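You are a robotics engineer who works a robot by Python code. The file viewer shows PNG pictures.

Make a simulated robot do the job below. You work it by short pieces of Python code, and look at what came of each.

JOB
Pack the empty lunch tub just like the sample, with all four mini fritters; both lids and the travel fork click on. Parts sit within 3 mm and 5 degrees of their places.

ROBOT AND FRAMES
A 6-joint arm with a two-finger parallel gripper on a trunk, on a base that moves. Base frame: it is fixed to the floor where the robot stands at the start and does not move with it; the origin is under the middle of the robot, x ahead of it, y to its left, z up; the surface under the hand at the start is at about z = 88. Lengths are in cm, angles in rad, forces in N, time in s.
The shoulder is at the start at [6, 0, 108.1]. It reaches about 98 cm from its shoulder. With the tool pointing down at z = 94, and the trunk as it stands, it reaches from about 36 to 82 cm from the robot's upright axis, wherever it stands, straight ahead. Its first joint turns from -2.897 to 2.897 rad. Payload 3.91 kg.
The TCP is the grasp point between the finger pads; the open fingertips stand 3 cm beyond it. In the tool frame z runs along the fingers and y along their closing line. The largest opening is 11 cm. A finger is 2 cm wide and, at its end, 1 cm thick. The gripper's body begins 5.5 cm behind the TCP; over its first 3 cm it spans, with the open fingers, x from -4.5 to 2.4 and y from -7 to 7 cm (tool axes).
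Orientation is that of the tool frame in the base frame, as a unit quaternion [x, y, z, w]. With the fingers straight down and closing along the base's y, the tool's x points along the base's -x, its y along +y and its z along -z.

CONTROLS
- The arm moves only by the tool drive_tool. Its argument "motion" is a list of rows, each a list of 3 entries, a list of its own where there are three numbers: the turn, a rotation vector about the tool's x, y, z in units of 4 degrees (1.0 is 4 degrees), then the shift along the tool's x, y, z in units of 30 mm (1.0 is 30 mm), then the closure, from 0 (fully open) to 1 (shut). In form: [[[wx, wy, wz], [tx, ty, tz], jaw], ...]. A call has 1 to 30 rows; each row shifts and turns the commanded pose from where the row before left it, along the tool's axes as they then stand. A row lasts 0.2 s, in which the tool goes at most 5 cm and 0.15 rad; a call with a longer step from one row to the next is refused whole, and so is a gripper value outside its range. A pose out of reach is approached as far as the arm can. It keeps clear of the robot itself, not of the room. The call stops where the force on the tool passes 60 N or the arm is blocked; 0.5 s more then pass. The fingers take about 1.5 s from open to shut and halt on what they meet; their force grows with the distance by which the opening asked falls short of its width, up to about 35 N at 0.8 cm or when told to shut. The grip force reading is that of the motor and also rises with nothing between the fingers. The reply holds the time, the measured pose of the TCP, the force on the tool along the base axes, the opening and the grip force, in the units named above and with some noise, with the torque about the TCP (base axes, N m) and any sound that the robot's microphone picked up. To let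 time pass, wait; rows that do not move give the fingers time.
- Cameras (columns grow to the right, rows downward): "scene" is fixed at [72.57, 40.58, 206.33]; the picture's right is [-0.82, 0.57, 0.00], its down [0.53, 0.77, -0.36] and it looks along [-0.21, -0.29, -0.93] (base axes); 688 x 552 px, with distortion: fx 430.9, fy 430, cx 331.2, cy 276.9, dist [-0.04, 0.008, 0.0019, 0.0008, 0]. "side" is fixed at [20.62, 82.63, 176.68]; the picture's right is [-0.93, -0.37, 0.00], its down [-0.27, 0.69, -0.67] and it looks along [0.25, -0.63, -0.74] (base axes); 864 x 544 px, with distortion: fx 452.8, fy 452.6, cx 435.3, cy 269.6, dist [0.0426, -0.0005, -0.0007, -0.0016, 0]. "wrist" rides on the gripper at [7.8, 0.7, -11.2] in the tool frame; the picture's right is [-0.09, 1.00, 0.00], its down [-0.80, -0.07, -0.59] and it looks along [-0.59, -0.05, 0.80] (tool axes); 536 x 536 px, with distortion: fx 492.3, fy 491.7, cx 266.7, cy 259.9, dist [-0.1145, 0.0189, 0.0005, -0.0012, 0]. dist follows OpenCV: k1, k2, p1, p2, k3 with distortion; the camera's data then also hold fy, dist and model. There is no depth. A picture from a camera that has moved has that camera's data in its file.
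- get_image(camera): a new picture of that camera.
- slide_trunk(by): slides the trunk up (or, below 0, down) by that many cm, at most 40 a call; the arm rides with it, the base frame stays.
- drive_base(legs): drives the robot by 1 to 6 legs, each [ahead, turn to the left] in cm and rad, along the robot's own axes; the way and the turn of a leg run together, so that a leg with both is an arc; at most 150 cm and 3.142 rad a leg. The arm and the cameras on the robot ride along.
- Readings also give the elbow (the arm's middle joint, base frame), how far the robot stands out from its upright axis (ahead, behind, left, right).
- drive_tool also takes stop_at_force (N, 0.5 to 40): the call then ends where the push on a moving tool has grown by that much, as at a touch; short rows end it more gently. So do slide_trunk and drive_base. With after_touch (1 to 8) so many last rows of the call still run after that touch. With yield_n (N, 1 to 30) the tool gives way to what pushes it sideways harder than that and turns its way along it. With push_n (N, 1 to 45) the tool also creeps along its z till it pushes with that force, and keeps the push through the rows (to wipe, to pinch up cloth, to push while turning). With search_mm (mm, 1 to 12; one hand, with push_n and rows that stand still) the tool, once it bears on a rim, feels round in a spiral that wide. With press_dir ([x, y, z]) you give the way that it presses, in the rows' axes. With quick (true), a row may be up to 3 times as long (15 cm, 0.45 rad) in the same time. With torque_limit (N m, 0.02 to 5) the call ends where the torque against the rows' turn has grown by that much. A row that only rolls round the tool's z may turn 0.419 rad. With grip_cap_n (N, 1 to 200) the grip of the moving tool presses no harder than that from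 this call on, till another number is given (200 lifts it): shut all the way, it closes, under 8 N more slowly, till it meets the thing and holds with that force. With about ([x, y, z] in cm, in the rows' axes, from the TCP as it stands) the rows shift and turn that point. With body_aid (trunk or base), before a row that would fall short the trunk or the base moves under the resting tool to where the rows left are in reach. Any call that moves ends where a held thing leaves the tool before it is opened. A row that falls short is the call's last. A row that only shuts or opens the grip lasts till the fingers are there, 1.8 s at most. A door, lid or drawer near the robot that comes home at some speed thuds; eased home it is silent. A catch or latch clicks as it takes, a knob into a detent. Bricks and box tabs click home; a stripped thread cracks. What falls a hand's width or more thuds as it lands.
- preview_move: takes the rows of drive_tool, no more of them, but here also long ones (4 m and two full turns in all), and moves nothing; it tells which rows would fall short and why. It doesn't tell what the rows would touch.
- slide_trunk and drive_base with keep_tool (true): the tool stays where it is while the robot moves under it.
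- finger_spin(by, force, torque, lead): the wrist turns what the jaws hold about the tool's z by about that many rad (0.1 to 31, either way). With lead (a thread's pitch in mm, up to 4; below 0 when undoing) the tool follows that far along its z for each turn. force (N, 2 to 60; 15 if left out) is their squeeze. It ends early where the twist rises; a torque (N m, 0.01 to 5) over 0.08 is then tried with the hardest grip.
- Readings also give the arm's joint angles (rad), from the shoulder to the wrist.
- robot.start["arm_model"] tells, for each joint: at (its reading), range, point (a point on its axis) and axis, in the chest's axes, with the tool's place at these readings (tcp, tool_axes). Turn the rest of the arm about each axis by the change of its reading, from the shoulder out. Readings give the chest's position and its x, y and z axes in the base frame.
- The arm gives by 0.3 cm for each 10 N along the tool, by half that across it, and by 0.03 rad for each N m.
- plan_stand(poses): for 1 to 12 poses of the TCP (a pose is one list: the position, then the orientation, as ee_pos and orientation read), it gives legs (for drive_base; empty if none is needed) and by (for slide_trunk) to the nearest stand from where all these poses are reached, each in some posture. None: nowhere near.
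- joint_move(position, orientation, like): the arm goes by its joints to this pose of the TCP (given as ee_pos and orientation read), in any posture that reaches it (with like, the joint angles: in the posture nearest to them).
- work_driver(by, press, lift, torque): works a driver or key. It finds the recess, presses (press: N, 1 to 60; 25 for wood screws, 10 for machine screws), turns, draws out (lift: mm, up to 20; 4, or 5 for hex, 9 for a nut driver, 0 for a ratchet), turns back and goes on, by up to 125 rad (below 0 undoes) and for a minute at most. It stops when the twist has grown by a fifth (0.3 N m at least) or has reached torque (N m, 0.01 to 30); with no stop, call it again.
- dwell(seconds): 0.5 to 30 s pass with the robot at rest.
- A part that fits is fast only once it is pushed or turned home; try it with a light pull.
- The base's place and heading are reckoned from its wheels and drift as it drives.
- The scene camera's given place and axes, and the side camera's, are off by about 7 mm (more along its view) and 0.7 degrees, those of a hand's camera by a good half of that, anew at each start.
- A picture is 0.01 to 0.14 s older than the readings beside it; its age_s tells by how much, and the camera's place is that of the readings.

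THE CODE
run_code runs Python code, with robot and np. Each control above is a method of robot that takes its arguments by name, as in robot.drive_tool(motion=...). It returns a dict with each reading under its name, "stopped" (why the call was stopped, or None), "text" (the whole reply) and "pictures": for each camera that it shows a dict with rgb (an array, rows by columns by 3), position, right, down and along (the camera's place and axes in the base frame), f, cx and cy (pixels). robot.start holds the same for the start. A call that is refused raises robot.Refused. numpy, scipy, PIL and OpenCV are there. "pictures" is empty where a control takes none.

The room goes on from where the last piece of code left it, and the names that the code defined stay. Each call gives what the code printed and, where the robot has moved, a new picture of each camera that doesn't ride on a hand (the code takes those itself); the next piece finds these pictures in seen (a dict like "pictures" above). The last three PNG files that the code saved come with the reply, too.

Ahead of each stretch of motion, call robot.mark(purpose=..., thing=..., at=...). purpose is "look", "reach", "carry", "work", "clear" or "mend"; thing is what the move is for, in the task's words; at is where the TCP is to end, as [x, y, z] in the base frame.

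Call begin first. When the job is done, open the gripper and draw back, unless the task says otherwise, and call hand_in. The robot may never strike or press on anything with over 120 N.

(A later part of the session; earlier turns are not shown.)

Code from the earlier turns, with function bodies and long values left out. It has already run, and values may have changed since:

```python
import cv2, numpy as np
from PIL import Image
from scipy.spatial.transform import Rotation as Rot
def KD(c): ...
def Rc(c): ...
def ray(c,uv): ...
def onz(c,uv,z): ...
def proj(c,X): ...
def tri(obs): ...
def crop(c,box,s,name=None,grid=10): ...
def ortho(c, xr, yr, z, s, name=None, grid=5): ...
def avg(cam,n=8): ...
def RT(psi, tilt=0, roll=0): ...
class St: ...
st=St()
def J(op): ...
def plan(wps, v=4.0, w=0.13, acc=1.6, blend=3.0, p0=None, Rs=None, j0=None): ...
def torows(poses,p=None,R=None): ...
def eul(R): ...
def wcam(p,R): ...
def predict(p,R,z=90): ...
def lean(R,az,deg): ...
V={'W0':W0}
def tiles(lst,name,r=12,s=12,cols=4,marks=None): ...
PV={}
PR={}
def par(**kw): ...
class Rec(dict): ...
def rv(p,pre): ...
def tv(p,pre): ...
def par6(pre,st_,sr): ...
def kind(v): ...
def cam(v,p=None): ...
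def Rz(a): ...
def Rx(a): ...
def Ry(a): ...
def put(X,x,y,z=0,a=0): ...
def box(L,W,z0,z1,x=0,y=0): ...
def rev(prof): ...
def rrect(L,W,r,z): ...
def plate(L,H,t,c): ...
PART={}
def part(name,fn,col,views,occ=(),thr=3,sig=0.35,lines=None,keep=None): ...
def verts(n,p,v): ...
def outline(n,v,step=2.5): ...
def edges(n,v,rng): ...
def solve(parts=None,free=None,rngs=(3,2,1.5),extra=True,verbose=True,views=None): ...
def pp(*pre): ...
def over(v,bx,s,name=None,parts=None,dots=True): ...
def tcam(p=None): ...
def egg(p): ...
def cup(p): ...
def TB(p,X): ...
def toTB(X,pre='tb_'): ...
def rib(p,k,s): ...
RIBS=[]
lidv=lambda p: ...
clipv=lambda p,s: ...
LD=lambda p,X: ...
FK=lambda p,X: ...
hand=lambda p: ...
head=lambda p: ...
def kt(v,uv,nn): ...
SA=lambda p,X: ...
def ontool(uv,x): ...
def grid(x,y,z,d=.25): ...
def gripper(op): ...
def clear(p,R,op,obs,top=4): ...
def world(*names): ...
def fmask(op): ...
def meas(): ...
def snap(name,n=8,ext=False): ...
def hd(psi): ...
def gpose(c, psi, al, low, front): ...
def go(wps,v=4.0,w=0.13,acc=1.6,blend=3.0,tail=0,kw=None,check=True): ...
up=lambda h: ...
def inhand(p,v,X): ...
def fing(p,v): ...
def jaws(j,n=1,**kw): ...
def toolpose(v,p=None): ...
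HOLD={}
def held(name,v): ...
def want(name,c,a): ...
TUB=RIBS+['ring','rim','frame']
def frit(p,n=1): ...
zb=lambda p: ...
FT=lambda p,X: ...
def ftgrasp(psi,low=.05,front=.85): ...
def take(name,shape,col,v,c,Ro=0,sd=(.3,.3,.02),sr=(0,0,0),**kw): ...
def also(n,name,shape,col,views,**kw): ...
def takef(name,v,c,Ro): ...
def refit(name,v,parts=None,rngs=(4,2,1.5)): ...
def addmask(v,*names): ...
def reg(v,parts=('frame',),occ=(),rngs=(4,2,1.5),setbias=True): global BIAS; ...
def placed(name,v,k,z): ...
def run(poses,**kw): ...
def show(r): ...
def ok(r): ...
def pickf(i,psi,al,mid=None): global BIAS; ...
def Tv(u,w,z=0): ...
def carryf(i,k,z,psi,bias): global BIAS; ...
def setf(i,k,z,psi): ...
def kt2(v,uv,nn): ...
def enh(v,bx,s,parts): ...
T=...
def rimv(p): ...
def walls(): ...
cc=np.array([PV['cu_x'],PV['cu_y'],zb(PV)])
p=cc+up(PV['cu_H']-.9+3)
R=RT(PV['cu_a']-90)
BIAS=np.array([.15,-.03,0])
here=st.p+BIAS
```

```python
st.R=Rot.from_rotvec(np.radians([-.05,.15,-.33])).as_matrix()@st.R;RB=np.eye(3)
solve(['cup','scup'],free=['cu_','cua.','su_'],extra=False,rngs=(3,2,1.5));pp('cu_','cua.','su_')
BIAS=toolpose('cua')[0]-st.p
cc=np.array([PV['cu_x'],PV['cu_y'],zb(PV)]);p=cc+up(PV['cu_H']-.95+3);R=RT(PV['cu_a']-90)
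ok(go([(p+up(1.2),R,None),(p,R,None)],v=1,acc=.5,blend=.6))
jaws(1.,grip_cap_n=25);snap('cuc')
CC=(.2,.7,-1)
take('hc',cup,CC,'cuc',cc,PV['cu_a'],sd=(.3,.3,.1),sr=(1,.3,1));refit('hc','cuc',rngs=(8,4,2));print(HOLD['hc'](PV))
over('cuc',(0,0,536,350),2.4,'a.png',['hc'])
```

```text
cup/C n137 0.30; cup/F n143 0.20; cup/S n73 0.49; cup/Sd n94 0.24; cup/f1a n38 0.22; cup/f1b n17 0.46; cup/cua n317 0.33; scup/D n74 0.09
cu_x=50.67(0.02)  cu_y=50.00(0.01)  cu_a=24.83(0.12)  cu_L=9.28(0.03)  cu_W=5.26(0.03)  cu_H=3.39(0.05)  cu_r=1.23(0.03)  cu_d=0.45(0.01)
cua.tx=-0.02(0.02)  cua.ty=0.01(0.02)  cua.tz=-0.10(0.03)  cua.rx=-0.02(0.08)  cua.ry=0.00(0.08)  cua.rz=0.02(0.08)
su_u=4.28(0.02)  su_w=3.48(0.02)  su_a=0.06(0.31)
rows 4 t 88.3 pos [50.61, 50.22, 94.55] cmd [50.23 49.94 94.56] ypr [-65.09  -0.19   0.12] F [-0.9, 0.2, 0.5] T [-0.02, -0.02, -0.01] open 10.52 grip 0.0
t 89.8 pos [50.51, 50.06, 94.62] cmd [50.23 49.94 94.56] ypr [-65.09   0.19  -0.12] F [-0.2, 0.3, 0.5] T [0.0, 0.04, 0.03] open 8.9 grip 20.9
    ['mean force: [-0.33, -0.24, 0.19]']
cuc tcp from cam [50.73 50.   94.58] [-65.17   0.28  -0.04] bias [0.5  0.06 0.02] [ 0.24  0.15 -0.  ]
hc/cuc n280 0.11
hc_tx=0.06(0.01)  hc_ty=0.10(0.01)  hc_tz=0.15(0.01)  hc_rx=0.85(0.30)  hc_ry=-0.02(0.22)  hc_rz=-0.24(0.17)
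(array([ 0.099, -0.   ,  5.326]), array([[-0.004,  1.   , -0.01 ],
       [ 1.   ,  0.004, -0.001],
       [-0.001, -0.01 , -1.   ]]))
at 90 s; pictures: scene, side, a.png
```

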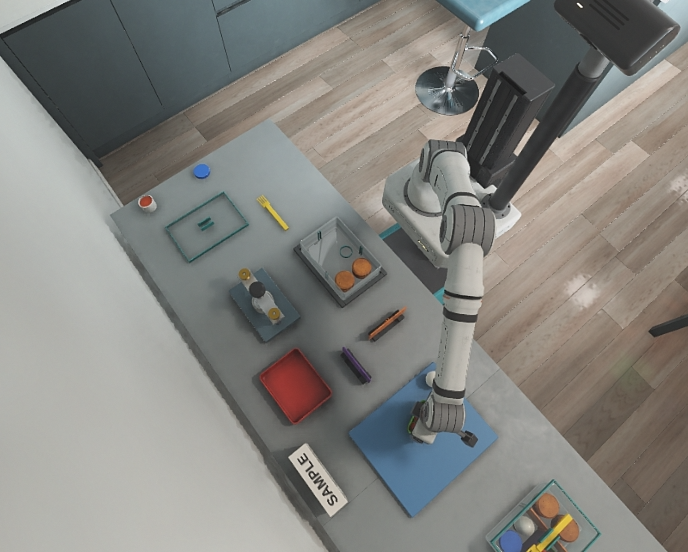

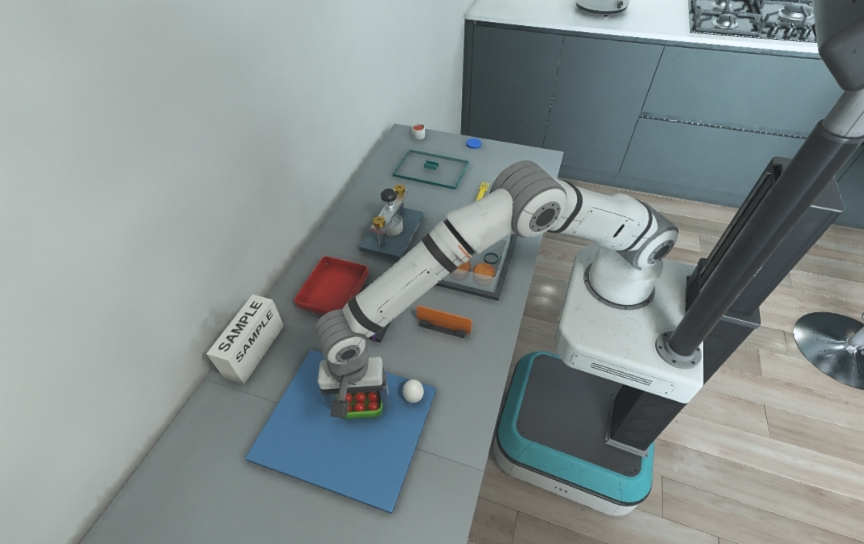

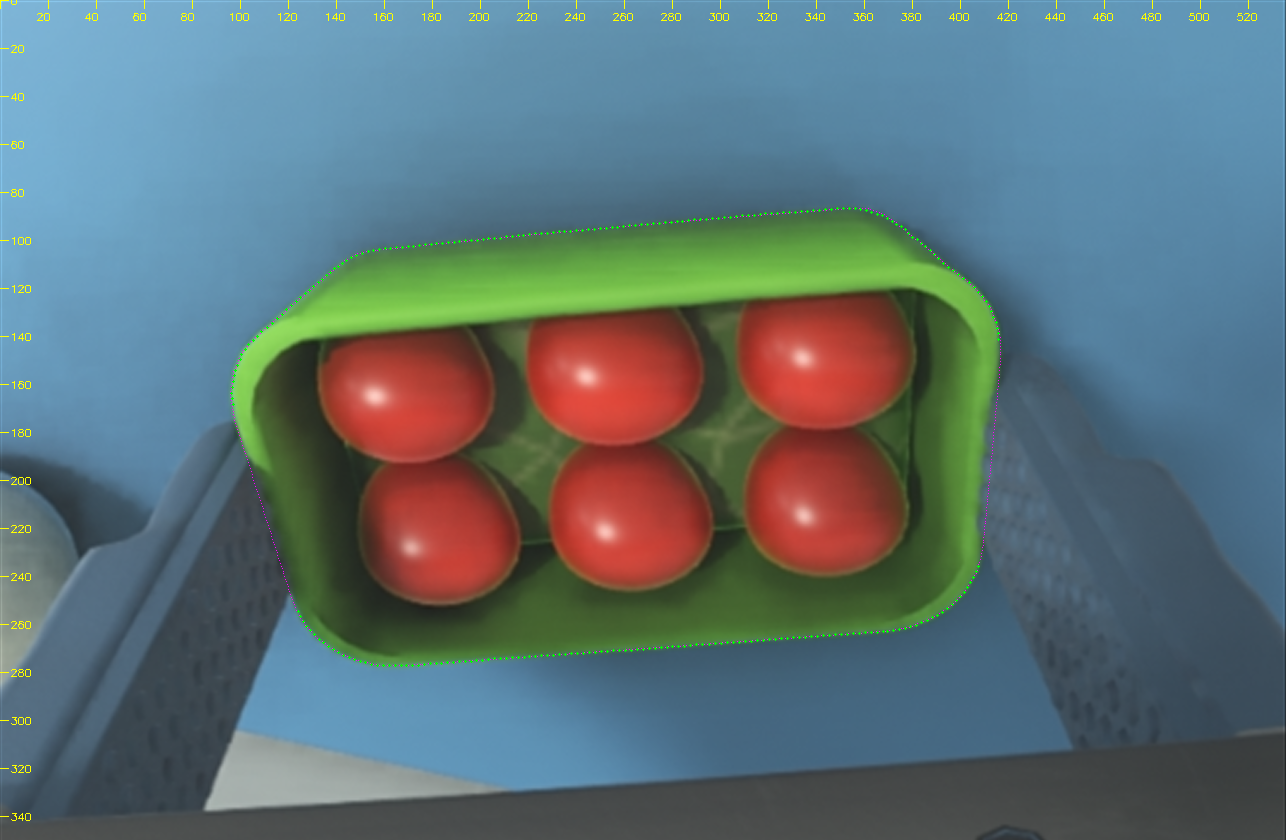

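```python
def want(name,c,Ro):
    h,Rh=HOLD[name](PV);R=(Rz(Ro) if np.isscalar(Ro) else Ro)@Rh.T;return np.array(c)-R@h,R
def cuppose(u=4.28,w=3.5,phi=6,z=.28):
    Rl=Ry(-phi);c=np.array([u-4.5,w,z])+Rl@[4.5,0,0]
    return want('hc',TB(PV,c),Rz(PV['tb_a'])@Rl@Rz(180))
q,Rq=cuppose();ob=dict(walls(),**world('q1','q2','q3','q4'));print(q,eul(Rq),clear(q,Rq,9,ob),clear(q,Rq,9.6,ob))
robot.mark(purpose='carry',thing='tomato cup',at=q.tolist())
BIAS=np.array([.43,.05,0]);here=st.p+BIAS
ok(go([([here[0],here[1],103.],None,None),(q*[1,1,0]+Tv(-.8,-.5,103),Rq,None),(q+Tv(-.3,-.2,4),Rq,None),(q+Tv(-.1,-.1,1.2),Rq,None)],blend=[2,2.5,1],v=3.2,acc=1.0))
snap('cuj');refit('hc','cuj');print('at',toTB(held('hc','cuj')[0]))
over('cuj',(0,0,536,350),2.4,'a.png',['hc','q3','q2']+TUB)
```

```text
[45.045 -2.229 94.17 ] [ 3.08 -0.54 -6.06] [('end+1', 0.25), ('rib1a', 1.64), ('rib1b', 1.64), ('q3', 1.66)] [('end+1', 0.13), ('q3', 1.36), ('rib1a', 1.64), ('rib1b', 1.64)]
rows 25 t 95.3 pos [44.88, -2.06, 95.32] cmd [44.51 -2.18 95.37] ypr [ 2.89 -0.42 -5.98] F [-0.2, 0.2, -1.2] T [0.01, 0.02, 0.01] open 8.9 grip 20.9
cuj tcp from cam [45.01 -2.27 95.35] [ 2.89 -0.43 -5.81] bias [ 0.5  -0.09 -0.02] [ 0.25  0.12 -0.19]
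hc/cuj n280 0.12
hc_tx=0.06(0.01)  hc_ty=0.10(0.01)  hc_tz=0.14(0.01)  hc_rx=0.86(0.31)  hc_ry=0.01(0.22)  hc_rz=-0.21(0.17)
at [4.272 3.457 1.916]
at 95 s; pictures: scene, side, a.png
```

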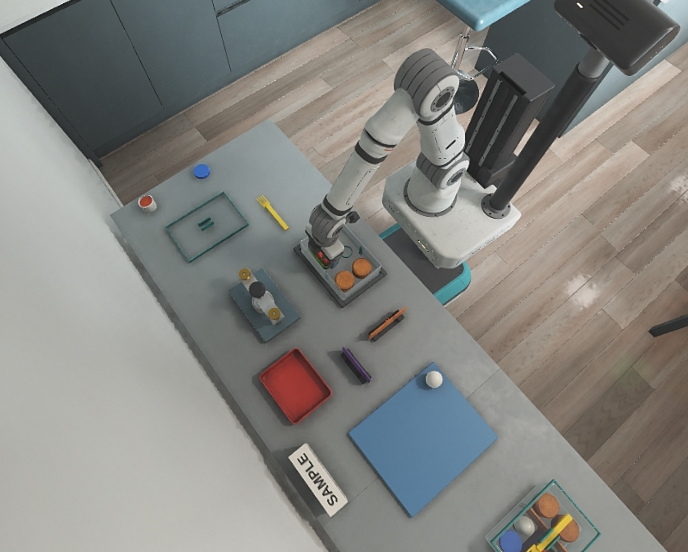

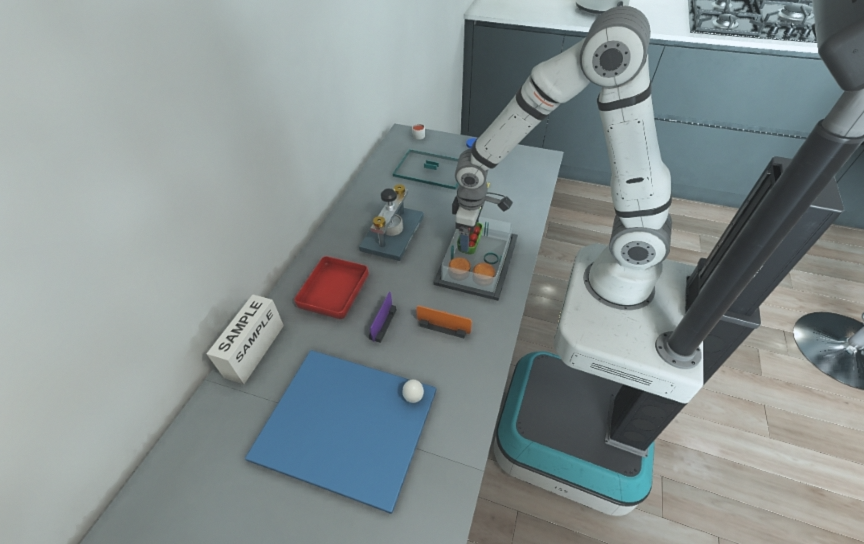

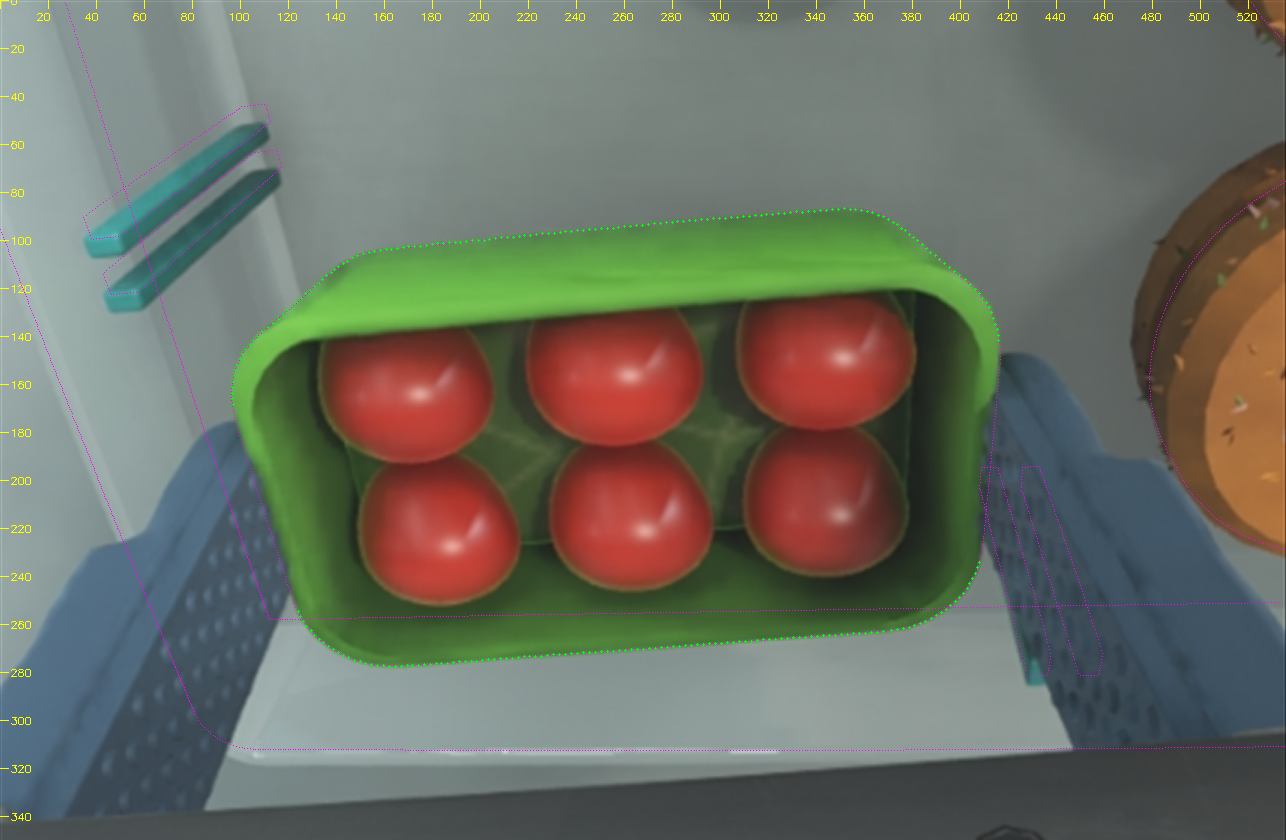

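```python
PV['cuj.tx']=-.2;PR['cuj.tx']=(-.05,.08)
def kt2(v,uv,nn):
    if v=='f1i':return (uv[:,1]>255)&(uv[:,0]>400)
    if v[:2] in('f3','f4'):return (uv[:,0]>165)
    if v=='f1e':return uv[:,0]>45
    if v in('A','W0','B','Sd','S'):return kt(v,uv,nn)
    return np.ones(len(uv),bool)
PART['rim']['keep']=kt2
for n in('q3','q4'):PART[n]['keep']=lambda v,uv,nn,n=n:(v!='cuj')|((nn[:,1]>.3) if n=='q3' else (nn[:,1]<-.1))
reg('cuj',('rib2a','rib2b','rim','q3','q4'),occ=['hc'],rngs=(4,3,2));print(toTB(held('hc','cuj')[0]))
for k in list(PR):
    if '.t' in k and k[-1] in 'xy': PR[k]=(PR[k][0],.07)
solve(rngs=(2.5,1.5),verbose=False);pp('he_','zt','fm_','tb_','rb_','rg_','cuj.','q1_','q2_','q3_','q4_','su_');print(toTB(held('hc','cuj')[0]))
BIAS=toolpose('cuj')[0]-st.p;print(BIAS)
over('cuj',(0,0,536,350),2.4,'a.png',['hc','q3','q4']+TUB)
```

```text
rib2a/cuj n84 0.23; rib2b/cuj n83 0.25; rim/cuj n147 0.21; q3/cuj n8 0.40; q4/cuj n44 0.20
cuj.tx=-0.17(0.01)  cuj.ty=-0.02(0.01)  cuj.tz=-0.10(0.01)  cuj.rx=0.11(0.06)  cuj.ry=0.02(0.06)  cuj.rz=-0.42(0.04)
bias [ 0.33 -0.11 -0.12] [ 0.36  0.14 -0.6 ]
[4.274 3.285 1.819]
he_tx=-0.30(0.02)  he_ty=0.16(0.01)  he_tz=0.22(0.06)  he_rx=-0.27(0.03)  he_ry=-0.32(0.04)  he_rz=0.31(0.04)
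zt=88.13(0.07)
fm_x=41.40(0.03)  fm_y=1.26(0.03)  fm_a=-87.04(0.04)  fm_L=23.48(0.04)  fm_W=17.08(0.02)  fm_h=1.06(0.03)
tb_x=41.35(0.03)  tb_y=1.27(0.02)  tb_a=-87.11(0.06)  tb_L=20.47(0.03)  tb_W=13.85(0.03)  tb_H=6.52(0.02)  tb_r=0.73(0.04)  tb_f=0.35(0.03)
rb_u=-1.85(0.01)  rb_s=0.35(0.00)  rb_t=0.27(0.00)  rb_d=0.41(0.01)  rb_w=6.39(0.01)  rb_e=9.68(0.02)  rb_h=5.32(0.03)
rg_u=1.35(0.02)  rg_w=-3.49(0.01)  rg_R=1.95(0.01)  rg_r=1.70(0.00)  rg_h=0.58(0.04)
cuj.tx=-0.15(0.02)  cuj.ty=-0.02(0.03)  cuj.tz=-0.07(0.02)  cuj.rx=0.09(0.07)  cuj.ry=0.04(0.07)  cuj.rz=-0.25(0.05)
q1_u=-6.12(0.01)  q1_w=-3.21(0.02)  q1_z=0.31(0.03)
q2_u=-6.02(0.01)  q2_w=-3.16(0.02)  q2_z=1.94(0.03)
q3_u=-6.05(0.02)  q3_w=3.21(0.02)  q3_z=1.99(0.03)
q4_u=-6.19(0.01)  q4_w=3.25(0.02)  q4_z=0.27(0.03)
su_u=4.27(0.03)  su_w=3.47(0.03)  su_a=0.05(0.31)
[4.269 3.264 1.831]
[ 0.345 -0.107 -0.097]
at 95 s; pictures: a.png
```

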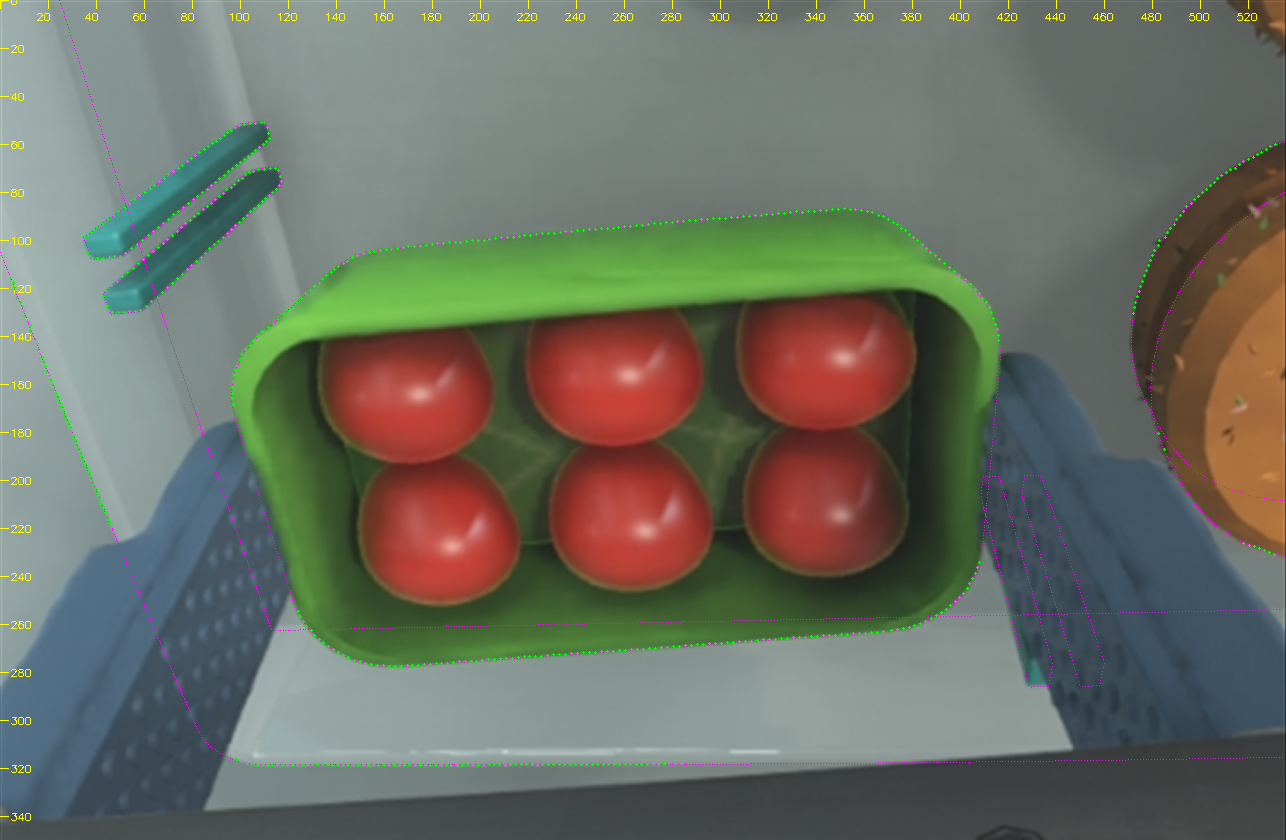

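```python
q,Rq=cuppose(4.26,3.52,6,.3);Rq=Rz(.4)@Rq
ok(go([(q,Rq,None)],v=.5,acc=.3))
robot.mark(purpose='clear',thing='tomato cup',at=q.tolist())
jaws(J(9.6));snap('cul',ext=True)
reg('cul',('rib2a','rib2b','rim'),occ=['hc'],rngs=(8,4,2))
par(qc_u=(4.26,.5),qc_w=(3.5,.5),qc_z=(.3,.1),qc_a=(0,3))
part('qc',lambda p:TB(p,put(cup(p),p['qc_u'],p['qc_w'],p['qc_z'],p['qc_a'])),CC,[]);refit('qc','cul',rngs=(8,4,2))
over('cul',(0,0,536,350),2.4,'a.png',['qc','q3','q4']+TUB)
```

```text
rows 4 t 96.4 pos [45.26, -2.22, 94.29] cmd [44.74 -2.11 94.31] ypr [ 3.34 -0.28 -5.97] F [0.2, -0.1, -0.7] T [-0.04, 0.02, 0.0] open 8.9 grip 20.5
t 97.2 pos [45.26, -2.21, 94.27] cmd [44.74 -2.11 94.31] ypr [ 3.34 -0.28 -5.97] F [0.6, -0.7, 0.2] T [0.03, -0.02, 0.01] open 9.59 grip 0.0
    ['mean force: [0.35, -0.25, -0.24]']
cul tcp from cam [45.17 -2.09 94.04] [ 3.26 -0.27 -5.75] bias [ 0.43  0.02 -0.26] [ 0.27  0.3  -0.3 ]
rib2a/cul n94 0.09; rib2b/cul n93 0.07; rim/cul n23 0.11
cul.tx=-0.07(0.01)  cul.ty=-0.08(0.02)  cul.tz=0.12(0.03)  cul.rx=0.02(0.07)  cul.ry=-0.01(0.06)  cul.rz=-0.04(0.08)
bias [ 0.36 -0.06 -0.14] [ 0.29  0.29 -0.34]
qc/cul n314 0.21
qc_u=4.17(0.01)  qc_w=3.54(0.01)  qc_z=0.25(0.02)  qc_a=0.07(0.14)
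at 97 s; pictures: scene, side, a.png
```

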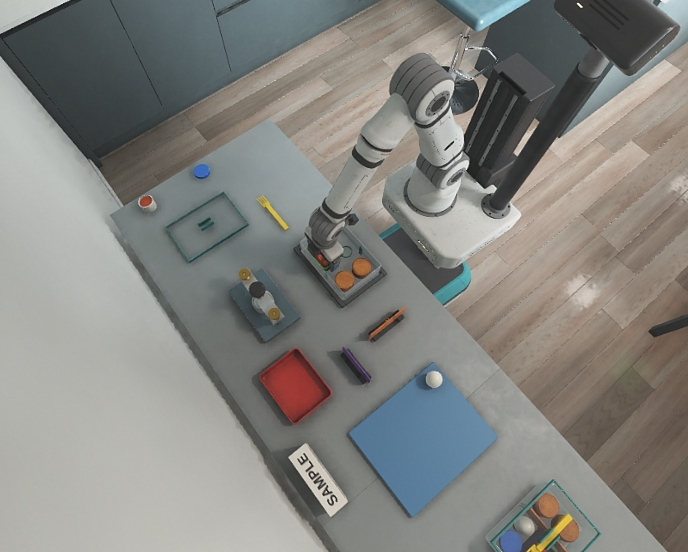

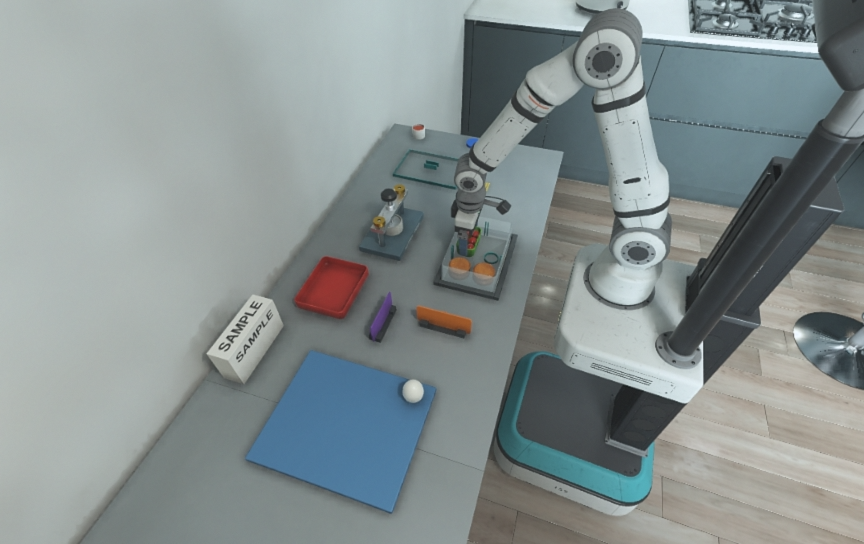

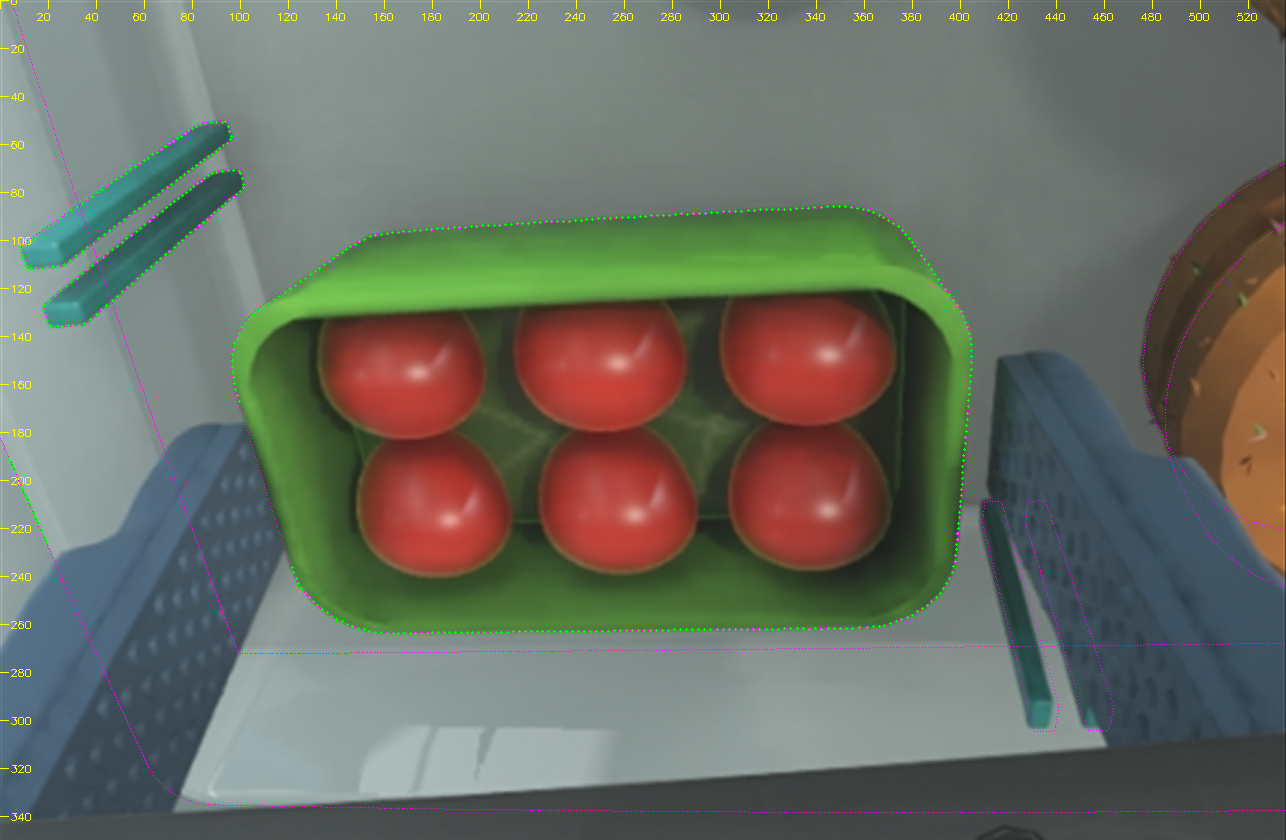

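```python
X,e=tri([(cam('S'),(146.5,201)),(cam('Sd'),(418,127))]);print(X,e)
Y,e=tri([(cam('S'),(201.7,171)),(cam('Sd'),(473.6,142.2)),(cam('W0'),(16,199))]);print(Y,e)
par(po_x=X[0],po_y=X[1],po_h=(X[2]-PV['zt'],.4),pk_x=Y[0],pk_y=Y[1],pl_h=(1,.3))
pot=lambda p:rev([(p['po_r'],0),(p['po_R'],p['po_h'])])
plid=lambda p:rev([(p['pl_R'],0),(p['pl_R'],p['pl_h'])])
BC=(-.6,-.4,1)
part('pot',lambda p:put(pot(p),p['po_x'],p['po_y'],p['zt']),(1,.8,.6),['S','Sd','W0'])
part('plid',lambda p:put(plid(p),p['pk_x'],p['pk_y'],p['zt']),(-1,-.6,.6),['S','Sd','W0'])
PART['qc']['views']=['cul'];PART['rib1b']['views'].append('cul')
PART['spl']['keep']=lambda v,uv,nn:nn[:,0]>-.3
solve(['pot','plid','spl'],free=['po_','pk_','pl_','sp_'],extra=False,rngs=(3,2,1.5));pp('po_','pk_','pl_','sp_')
Image.fromarray(np.vstack([np.hstack([over('S',(130,155,220,220),7,None,['pot','plid']),over('Sd',(400,105,490,170),7,None,['pot','plid'])]),np.hstack([over('W0',(0,165,90,230),7,None,['pot','plid']),over('W0',(40,290,130,355),7,None,['pot','plid'])])])).save('a.png')
cp=np.array([PV['po_x'],PV['po_y'],PV['zt']]);az=np.degrees(np.arctan2(cp[1],cp[0]-6));print(az,np.hypot(cp[0]-6,cp[1]))
for al in(25,30,33,35,40):
    p,R=gpose(cp,az,al,1.7,.8);ps=plan([(st.p+up(12),None,None),(p+up(6)-3*hd(az),R,None),(p,R,None)],v=8,w=.3)
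    print(al,np.linalg.norm(p-20.5*R[:,2]-[6,0,108.1]),robot.preview_move(motion=torows(ps))['text'])
```

```text
[ 78.986 -48.335  92.064] [array([ 0., -0.]), array([-0.,  0.])]
[ 59.28  -50.864  88.836] [array([-0.4, -0.7]), array([-0.1,  0.2]), array([ 1.6, -0.4])]
pot/S n35 0.13; pot/Sd n20 0.15; pot/W0 n24 0.06; plid/S n33 0.18; plid/Sd n28 0.10; plid/W0 n27 0.08; spl/D n50 0.12; spl/S n19 0.07
po_R=2.36(0.05)  po_r=2.10(0.03)  po_h=3.80(0.14)  po_x=79.26(0.04)  po_y=-49.07(0.03)
pk_x=59.35(0.03)  pk_y=-50.80(0.04)
pl_R=2.58(0.02)  pl_h=0.90(0.06)
sp_u=6.70(0.03)  sp_w=-3.57(0.02)  sp_z=4.10(0.09)
-33.812567532176715 88.1718850467052
25 78.21038466116046 would fall short: row 13, 14 (row 13: the arm is stretched; short by 1.6 cm and 0.0 rad; no clear posture reaches the last pose from here; it does with the base 10.0 cm ahead and 0.0 to the left; it does with the tool turned by [-0.297, -0.436, 0.0] rad about the base axes; with body_aid the robot looks for a place from which the rows are in reach)
30 76.39961854529291 every row is in reach
33 75.36040285132 every row is in reach
35 74.68992718191897 every row is in reach
40 73.10131248928701 every row is in reach
at 97 s; pictures: scene, side, a.png
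```

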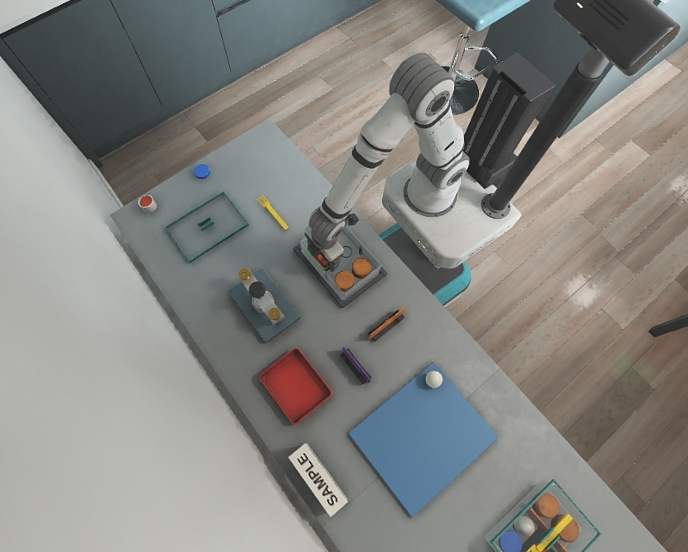

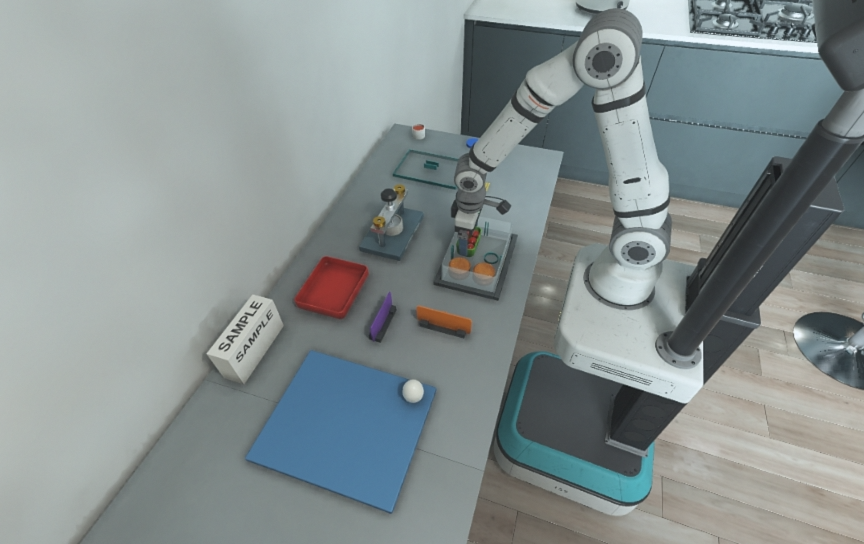

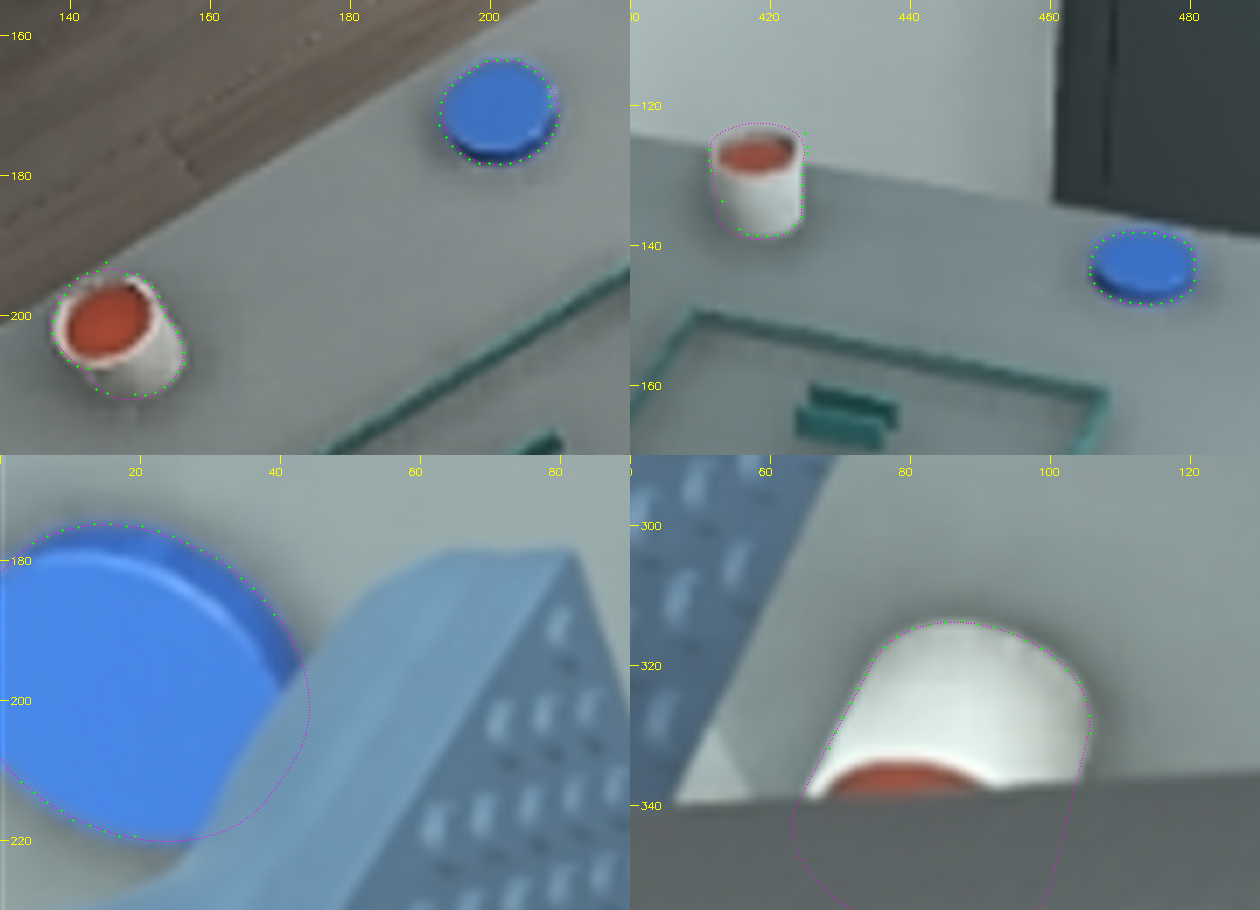

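```python
st.p=st.p+BIAS;BIAS=np.zeros(3)
st.R=Rot.from_rotvec(np.radians([.15,.15,-.2])).as_matrix()@st.R
p,R=gpose(cp,az,35,1.5,1.0)
robot.mark(purpose='reach',thing='dip pot',at=p.tolist())
here=st.p.copy()
ok(go([(here+up(7.5),None,None),(p-8*R[:,2]+up(1),R,J(7)),(p-4*R[:,2],R,None)],blend=[2.5,3]))
snap('poa',ext=True)
over('poa',(0,0,536,350),2.4,'a.png',['pot','lid'])
```

```text
rows 19 t 101.4 pos [76.25, -46.68, 96.15] cmd [ 76.07 -46.93  95.94] ypr [-33.45 -35.21   0.13] F [-0.1, -0.3, 0.1] T [0.03, -0.01, -0.02] open 7.0 grip 0.0
poa tcp from cam [ 76.29 -46.78  96.08] [-33.72 -35.03   0.17] bias [0.22 0.15 0.14] [ 0.09 -0.1   0.19]
at 101 s; pictures: scene, side, a.png
```

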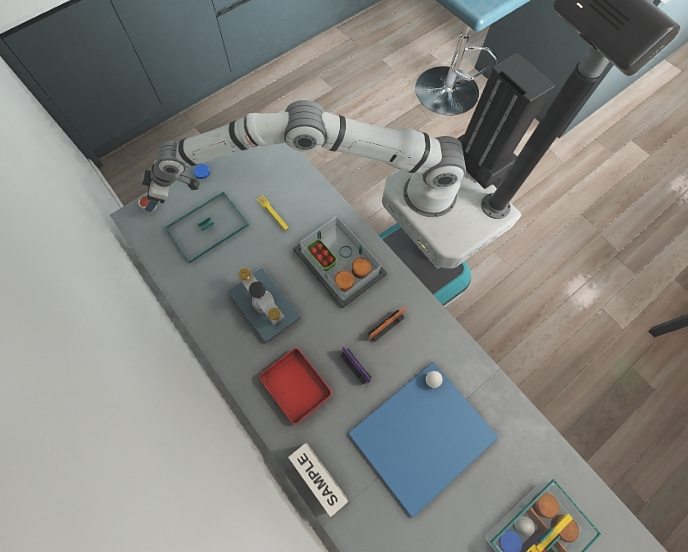

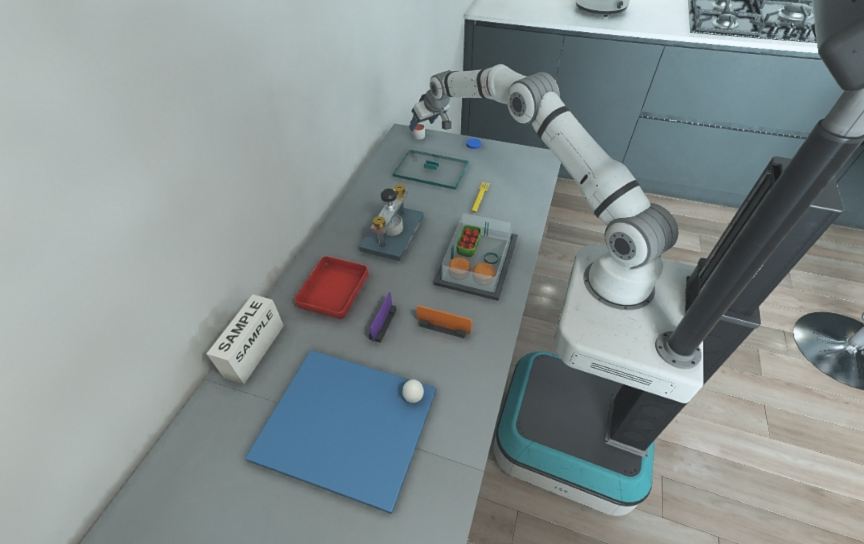

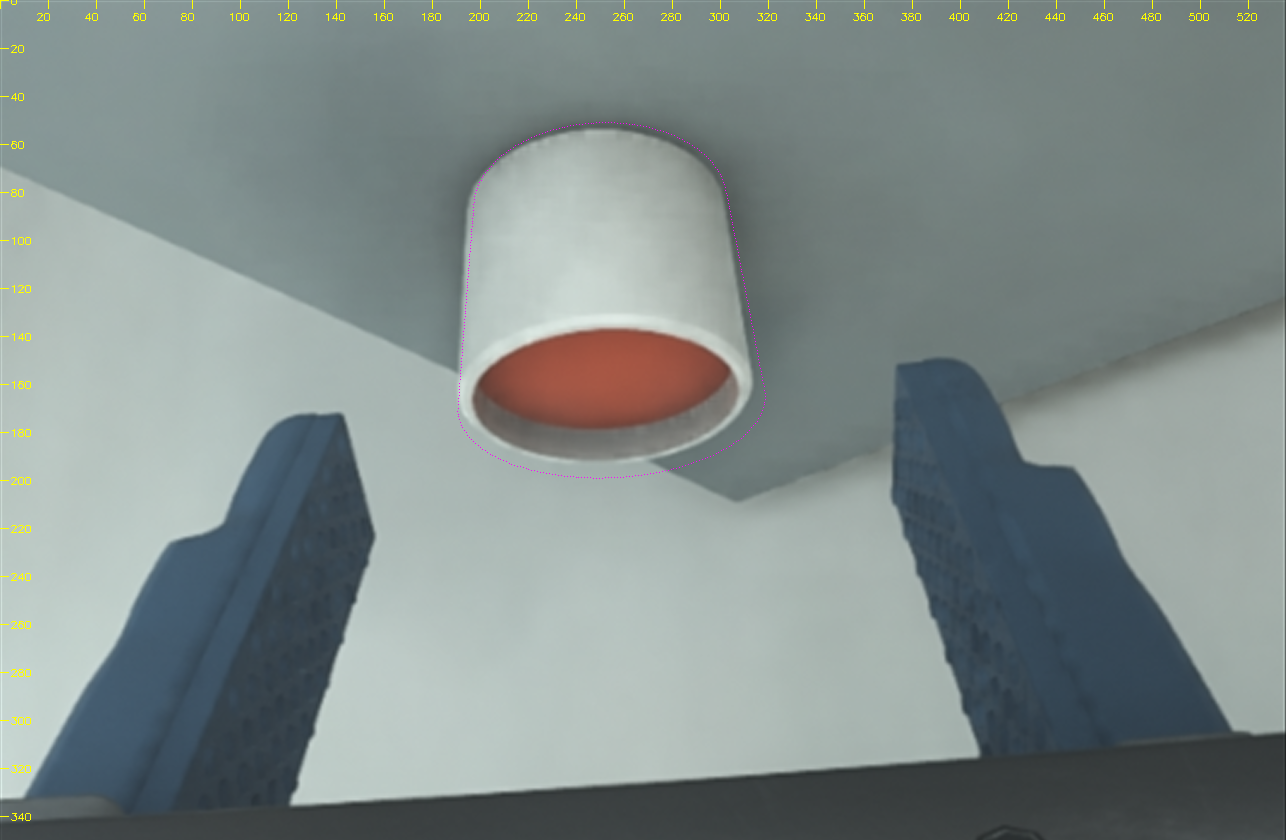

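```python
par(po_R=(2.25,.2),po_h=(3.6,.3),po_i=(2.0,.2),po_c=(.1,.05))
pot=lambda p:rev([(p['po_R']-p['po_c'],0),(p['po_R'],p['po_c']),(p['po_R'],p['po_h']-.06),(p['po_R']-.06,p['po_h'])])
poti=lambda p:rev([(p['po_i'],p['po_h']-.03)])
PART['pot']['views'].append('poa')
part('poti',lambda p:put(poti(p),p['po_x'],p['po_y'],p['zt']),(-.6,-1,-1),['poa'])
solve(['pot','poti'],free=['po_','poa.'],extra=False,rngs=(5,3,2,1.5));pp('po_','poa.')
over('poa',(150,30,350,230),4,'b.png',['pot','poti'])
BIAS=toolpose('poa')[0]-st.p
cp=np.array([PV['po_x'],PV['po_y'],PV['zt']]);p,R=gpose(cp,az,35,1.3,1.0);print(BIAS,p)
assert np.linalg.norm(BIAS)<.6
ok(go([(p,R,None)],v=1.5,acc=.6));jaws(1.,grip_cap_n=20);snap('poc')
take('hp',pot,(1,.8,.6),'poc',cp,az,sd=(.3,.3,.1),sr=(.3,1,0));also('hpi','hp',poti,(-.6,-1,-1),[]);refit('hp','poc',rngs=(6,3,2));print(HOLD['hp'](PV)[0])
over('poc',(0,0,536,350),2,'a.png',['hp','hpi'])
```

```text
pot/S n33 0.29; pot/Sd n18 0.18; pot/W0 n24 0.36; pot/poa n145 0.28; poti/poa n108 0.09
po_R=2.24(0.01)  po_r=2.10(0.03)  po_h=3.53(0.03)  po_x=79.33(0.04)  po_y=-49.14(0.04)  po_i=2.07(0.01)  po_c=0.12(0.04)
poa.tx=0.02(0.03)  poa.ty=0.08(0.03)  poa.tz=-0.03(0.04)  poa.rx=0.03(0.07)  poa.ry=0.00(0.07)  poa.rz=0.01(0.08)
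[0.236 0.228 0.109] [ 78.048 -48.284  92.465]
rows 6 t 103.0 pos [77.88, -48.28, 92.48] cmd [ 77.81 -48.51  92.36] ypr [-33.63 -34.91  -0.03] F [-0.5, 1.0, -0.3] T [-0.02, -0.02, 0.02] open 7.0 grip 0.0
t 104.8 pos [77.85, -48.24, 92.47] cmd [ 77.81 -48.51  92.36] ypr [-33.51 -35.02  -0.03] F [0.3, -0.8, 0.5] T [-0.01, 0.04, 0.01] open 4.44 grip 20.1
    ['mean force: [-0.04, -0.03, 0.11]']
poc tcp from cam [ 78.03 -48.32  92.51] [-33.53 -34.98   0.22] bias [0.22 0.2  0.16] [ 0.16 -0.09  0.41]
hp/poc n107 0.24; hpi/poc n120 0.11
hp_tx=0.06(0.02)  hp_ty=-0.01(0.01)  hp_tz=0.02(0.01)  hp_rx=0.04(0.15)  hp_ry=-0.14(0.11)  hp_rz=0.00(0.00)
[ 1.19  -0.     4.491]
at 105 s; pictures: scene, side, b.png, a.png
```

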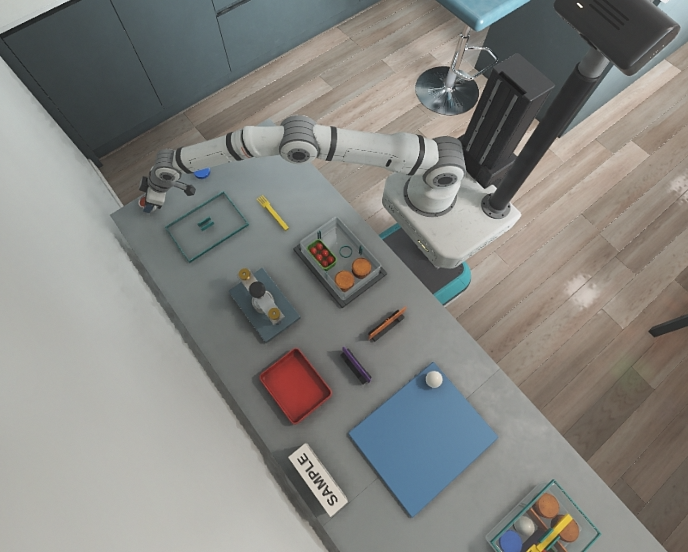

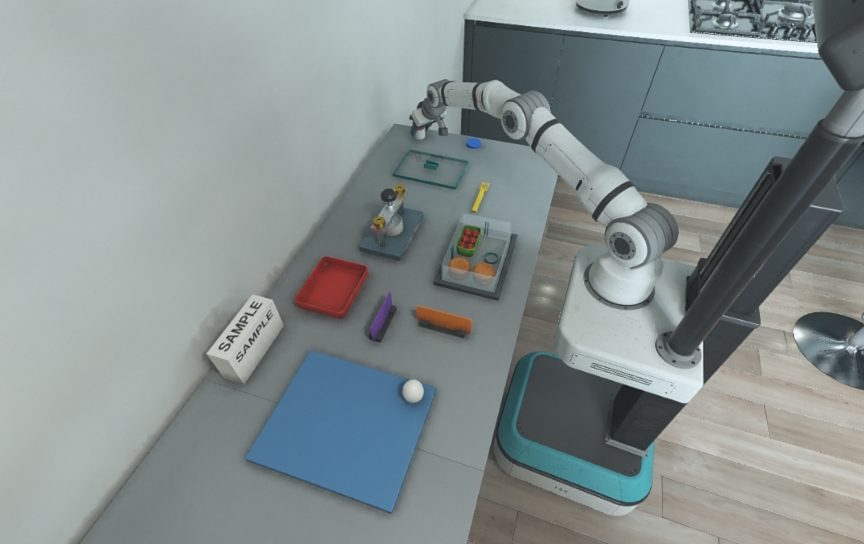

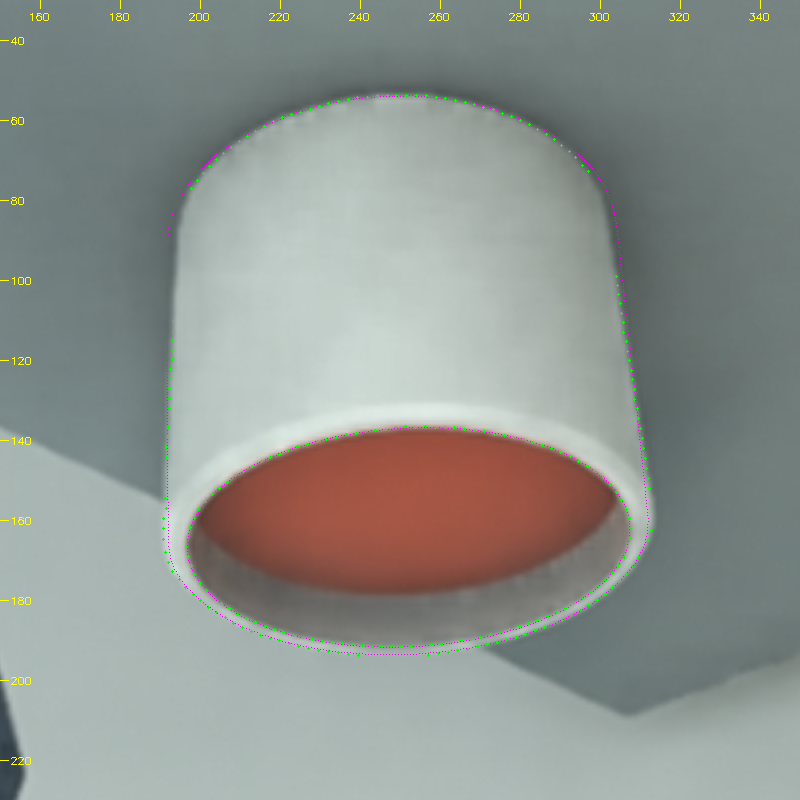

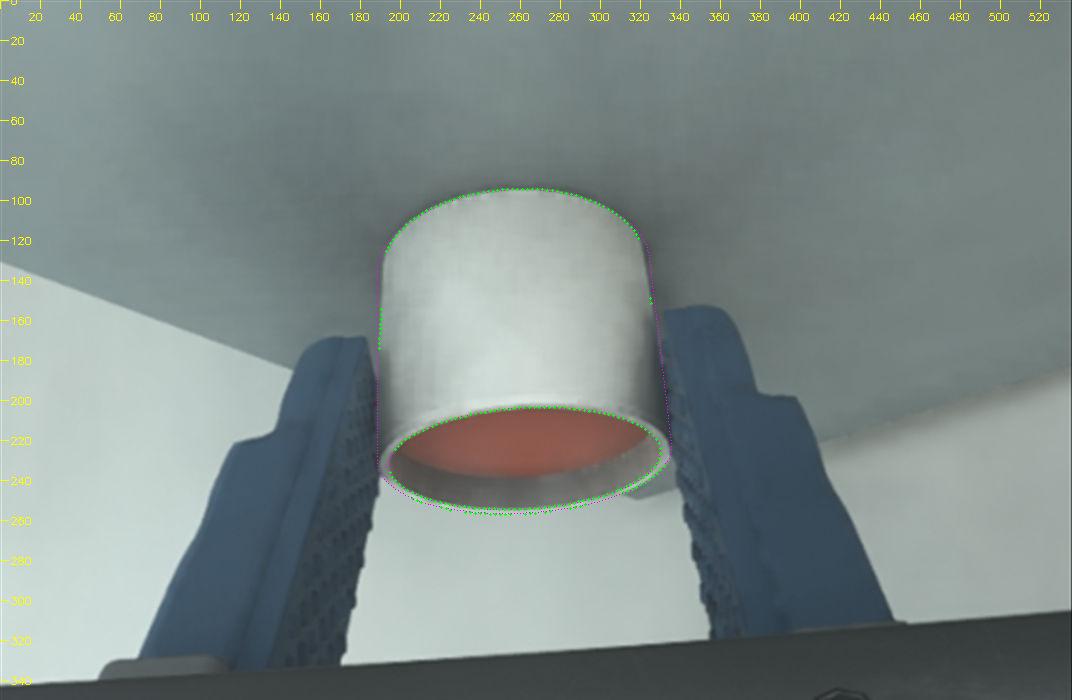

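```python
spot=np.array([52,-43.5,PV['zt']]);q,Rq=want('hp',spot,-36)
robot.mark(purpose='carry',thing='dip pot',at=q.tolist())
BIAS=np.array([.15,.18,.08]);here=st.p+BIAS
ok(go([(here+up(2.8)-hd(az),None,None),(q+up(2.8),Rq,None),(q+up(.6),Rq,None)],v=2.6,acc=.7,blend=1.5))
r=go([(q+up(-.3),Rq,None)],v=.25,acc=.25,tail=1,kw=dict(stop_at_force=3))
snap('pok');refit('hp','pok');print(held('hp','pok')[0])
over('pok',(0,0,536,350),2,'a.png',['hp','hpi','plid','lid'])
```

```text
rows 16 t 108.5 pos [50.7, -42.63, 93.06] cmd [ 50.55 -42.76  93.02] ypr [-35.58 -35.05   0.12] F [0.8, 0.1, -1.1] T [0.0, 0.01, 0.02] open 4.43 grip 19.7
rows 6 t 110.1 pos [50.65, -42.54, 92.44] cmd [ 50.55 -42.76  92.12] ypr [-35.55 -35.19   0.04] F [-0.2, 0.6, 0.5] T [-0.03, -0.03, -0.02] open 4.43 grip 20.2
    ["stopped in row 6: the force on the tool changed by as much as was asked; the commanded pose now lies on the row's line, as far along as the tool got"]
pok tcp from cam [ 50.58 -42.69  92.53] [-35.79 -35.08   0.21] bias [0.02 0.07 0.09] [-0.11 -0.21 -0.08]
hp/pok n118 0.10; hpi/pok n114 0.12
hp_tx=0.05(0.02)  hp_ty=-0.01(0.01)  hp_tz=0.01(0.01)  hp_rx=0.09(0.14)  hp_ry=0.11(0.11)  hp_rz=0.00(0.00)
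[ 51.885 -43.611  88.161]
at 110 s; pictures: scene, side, a.png
```

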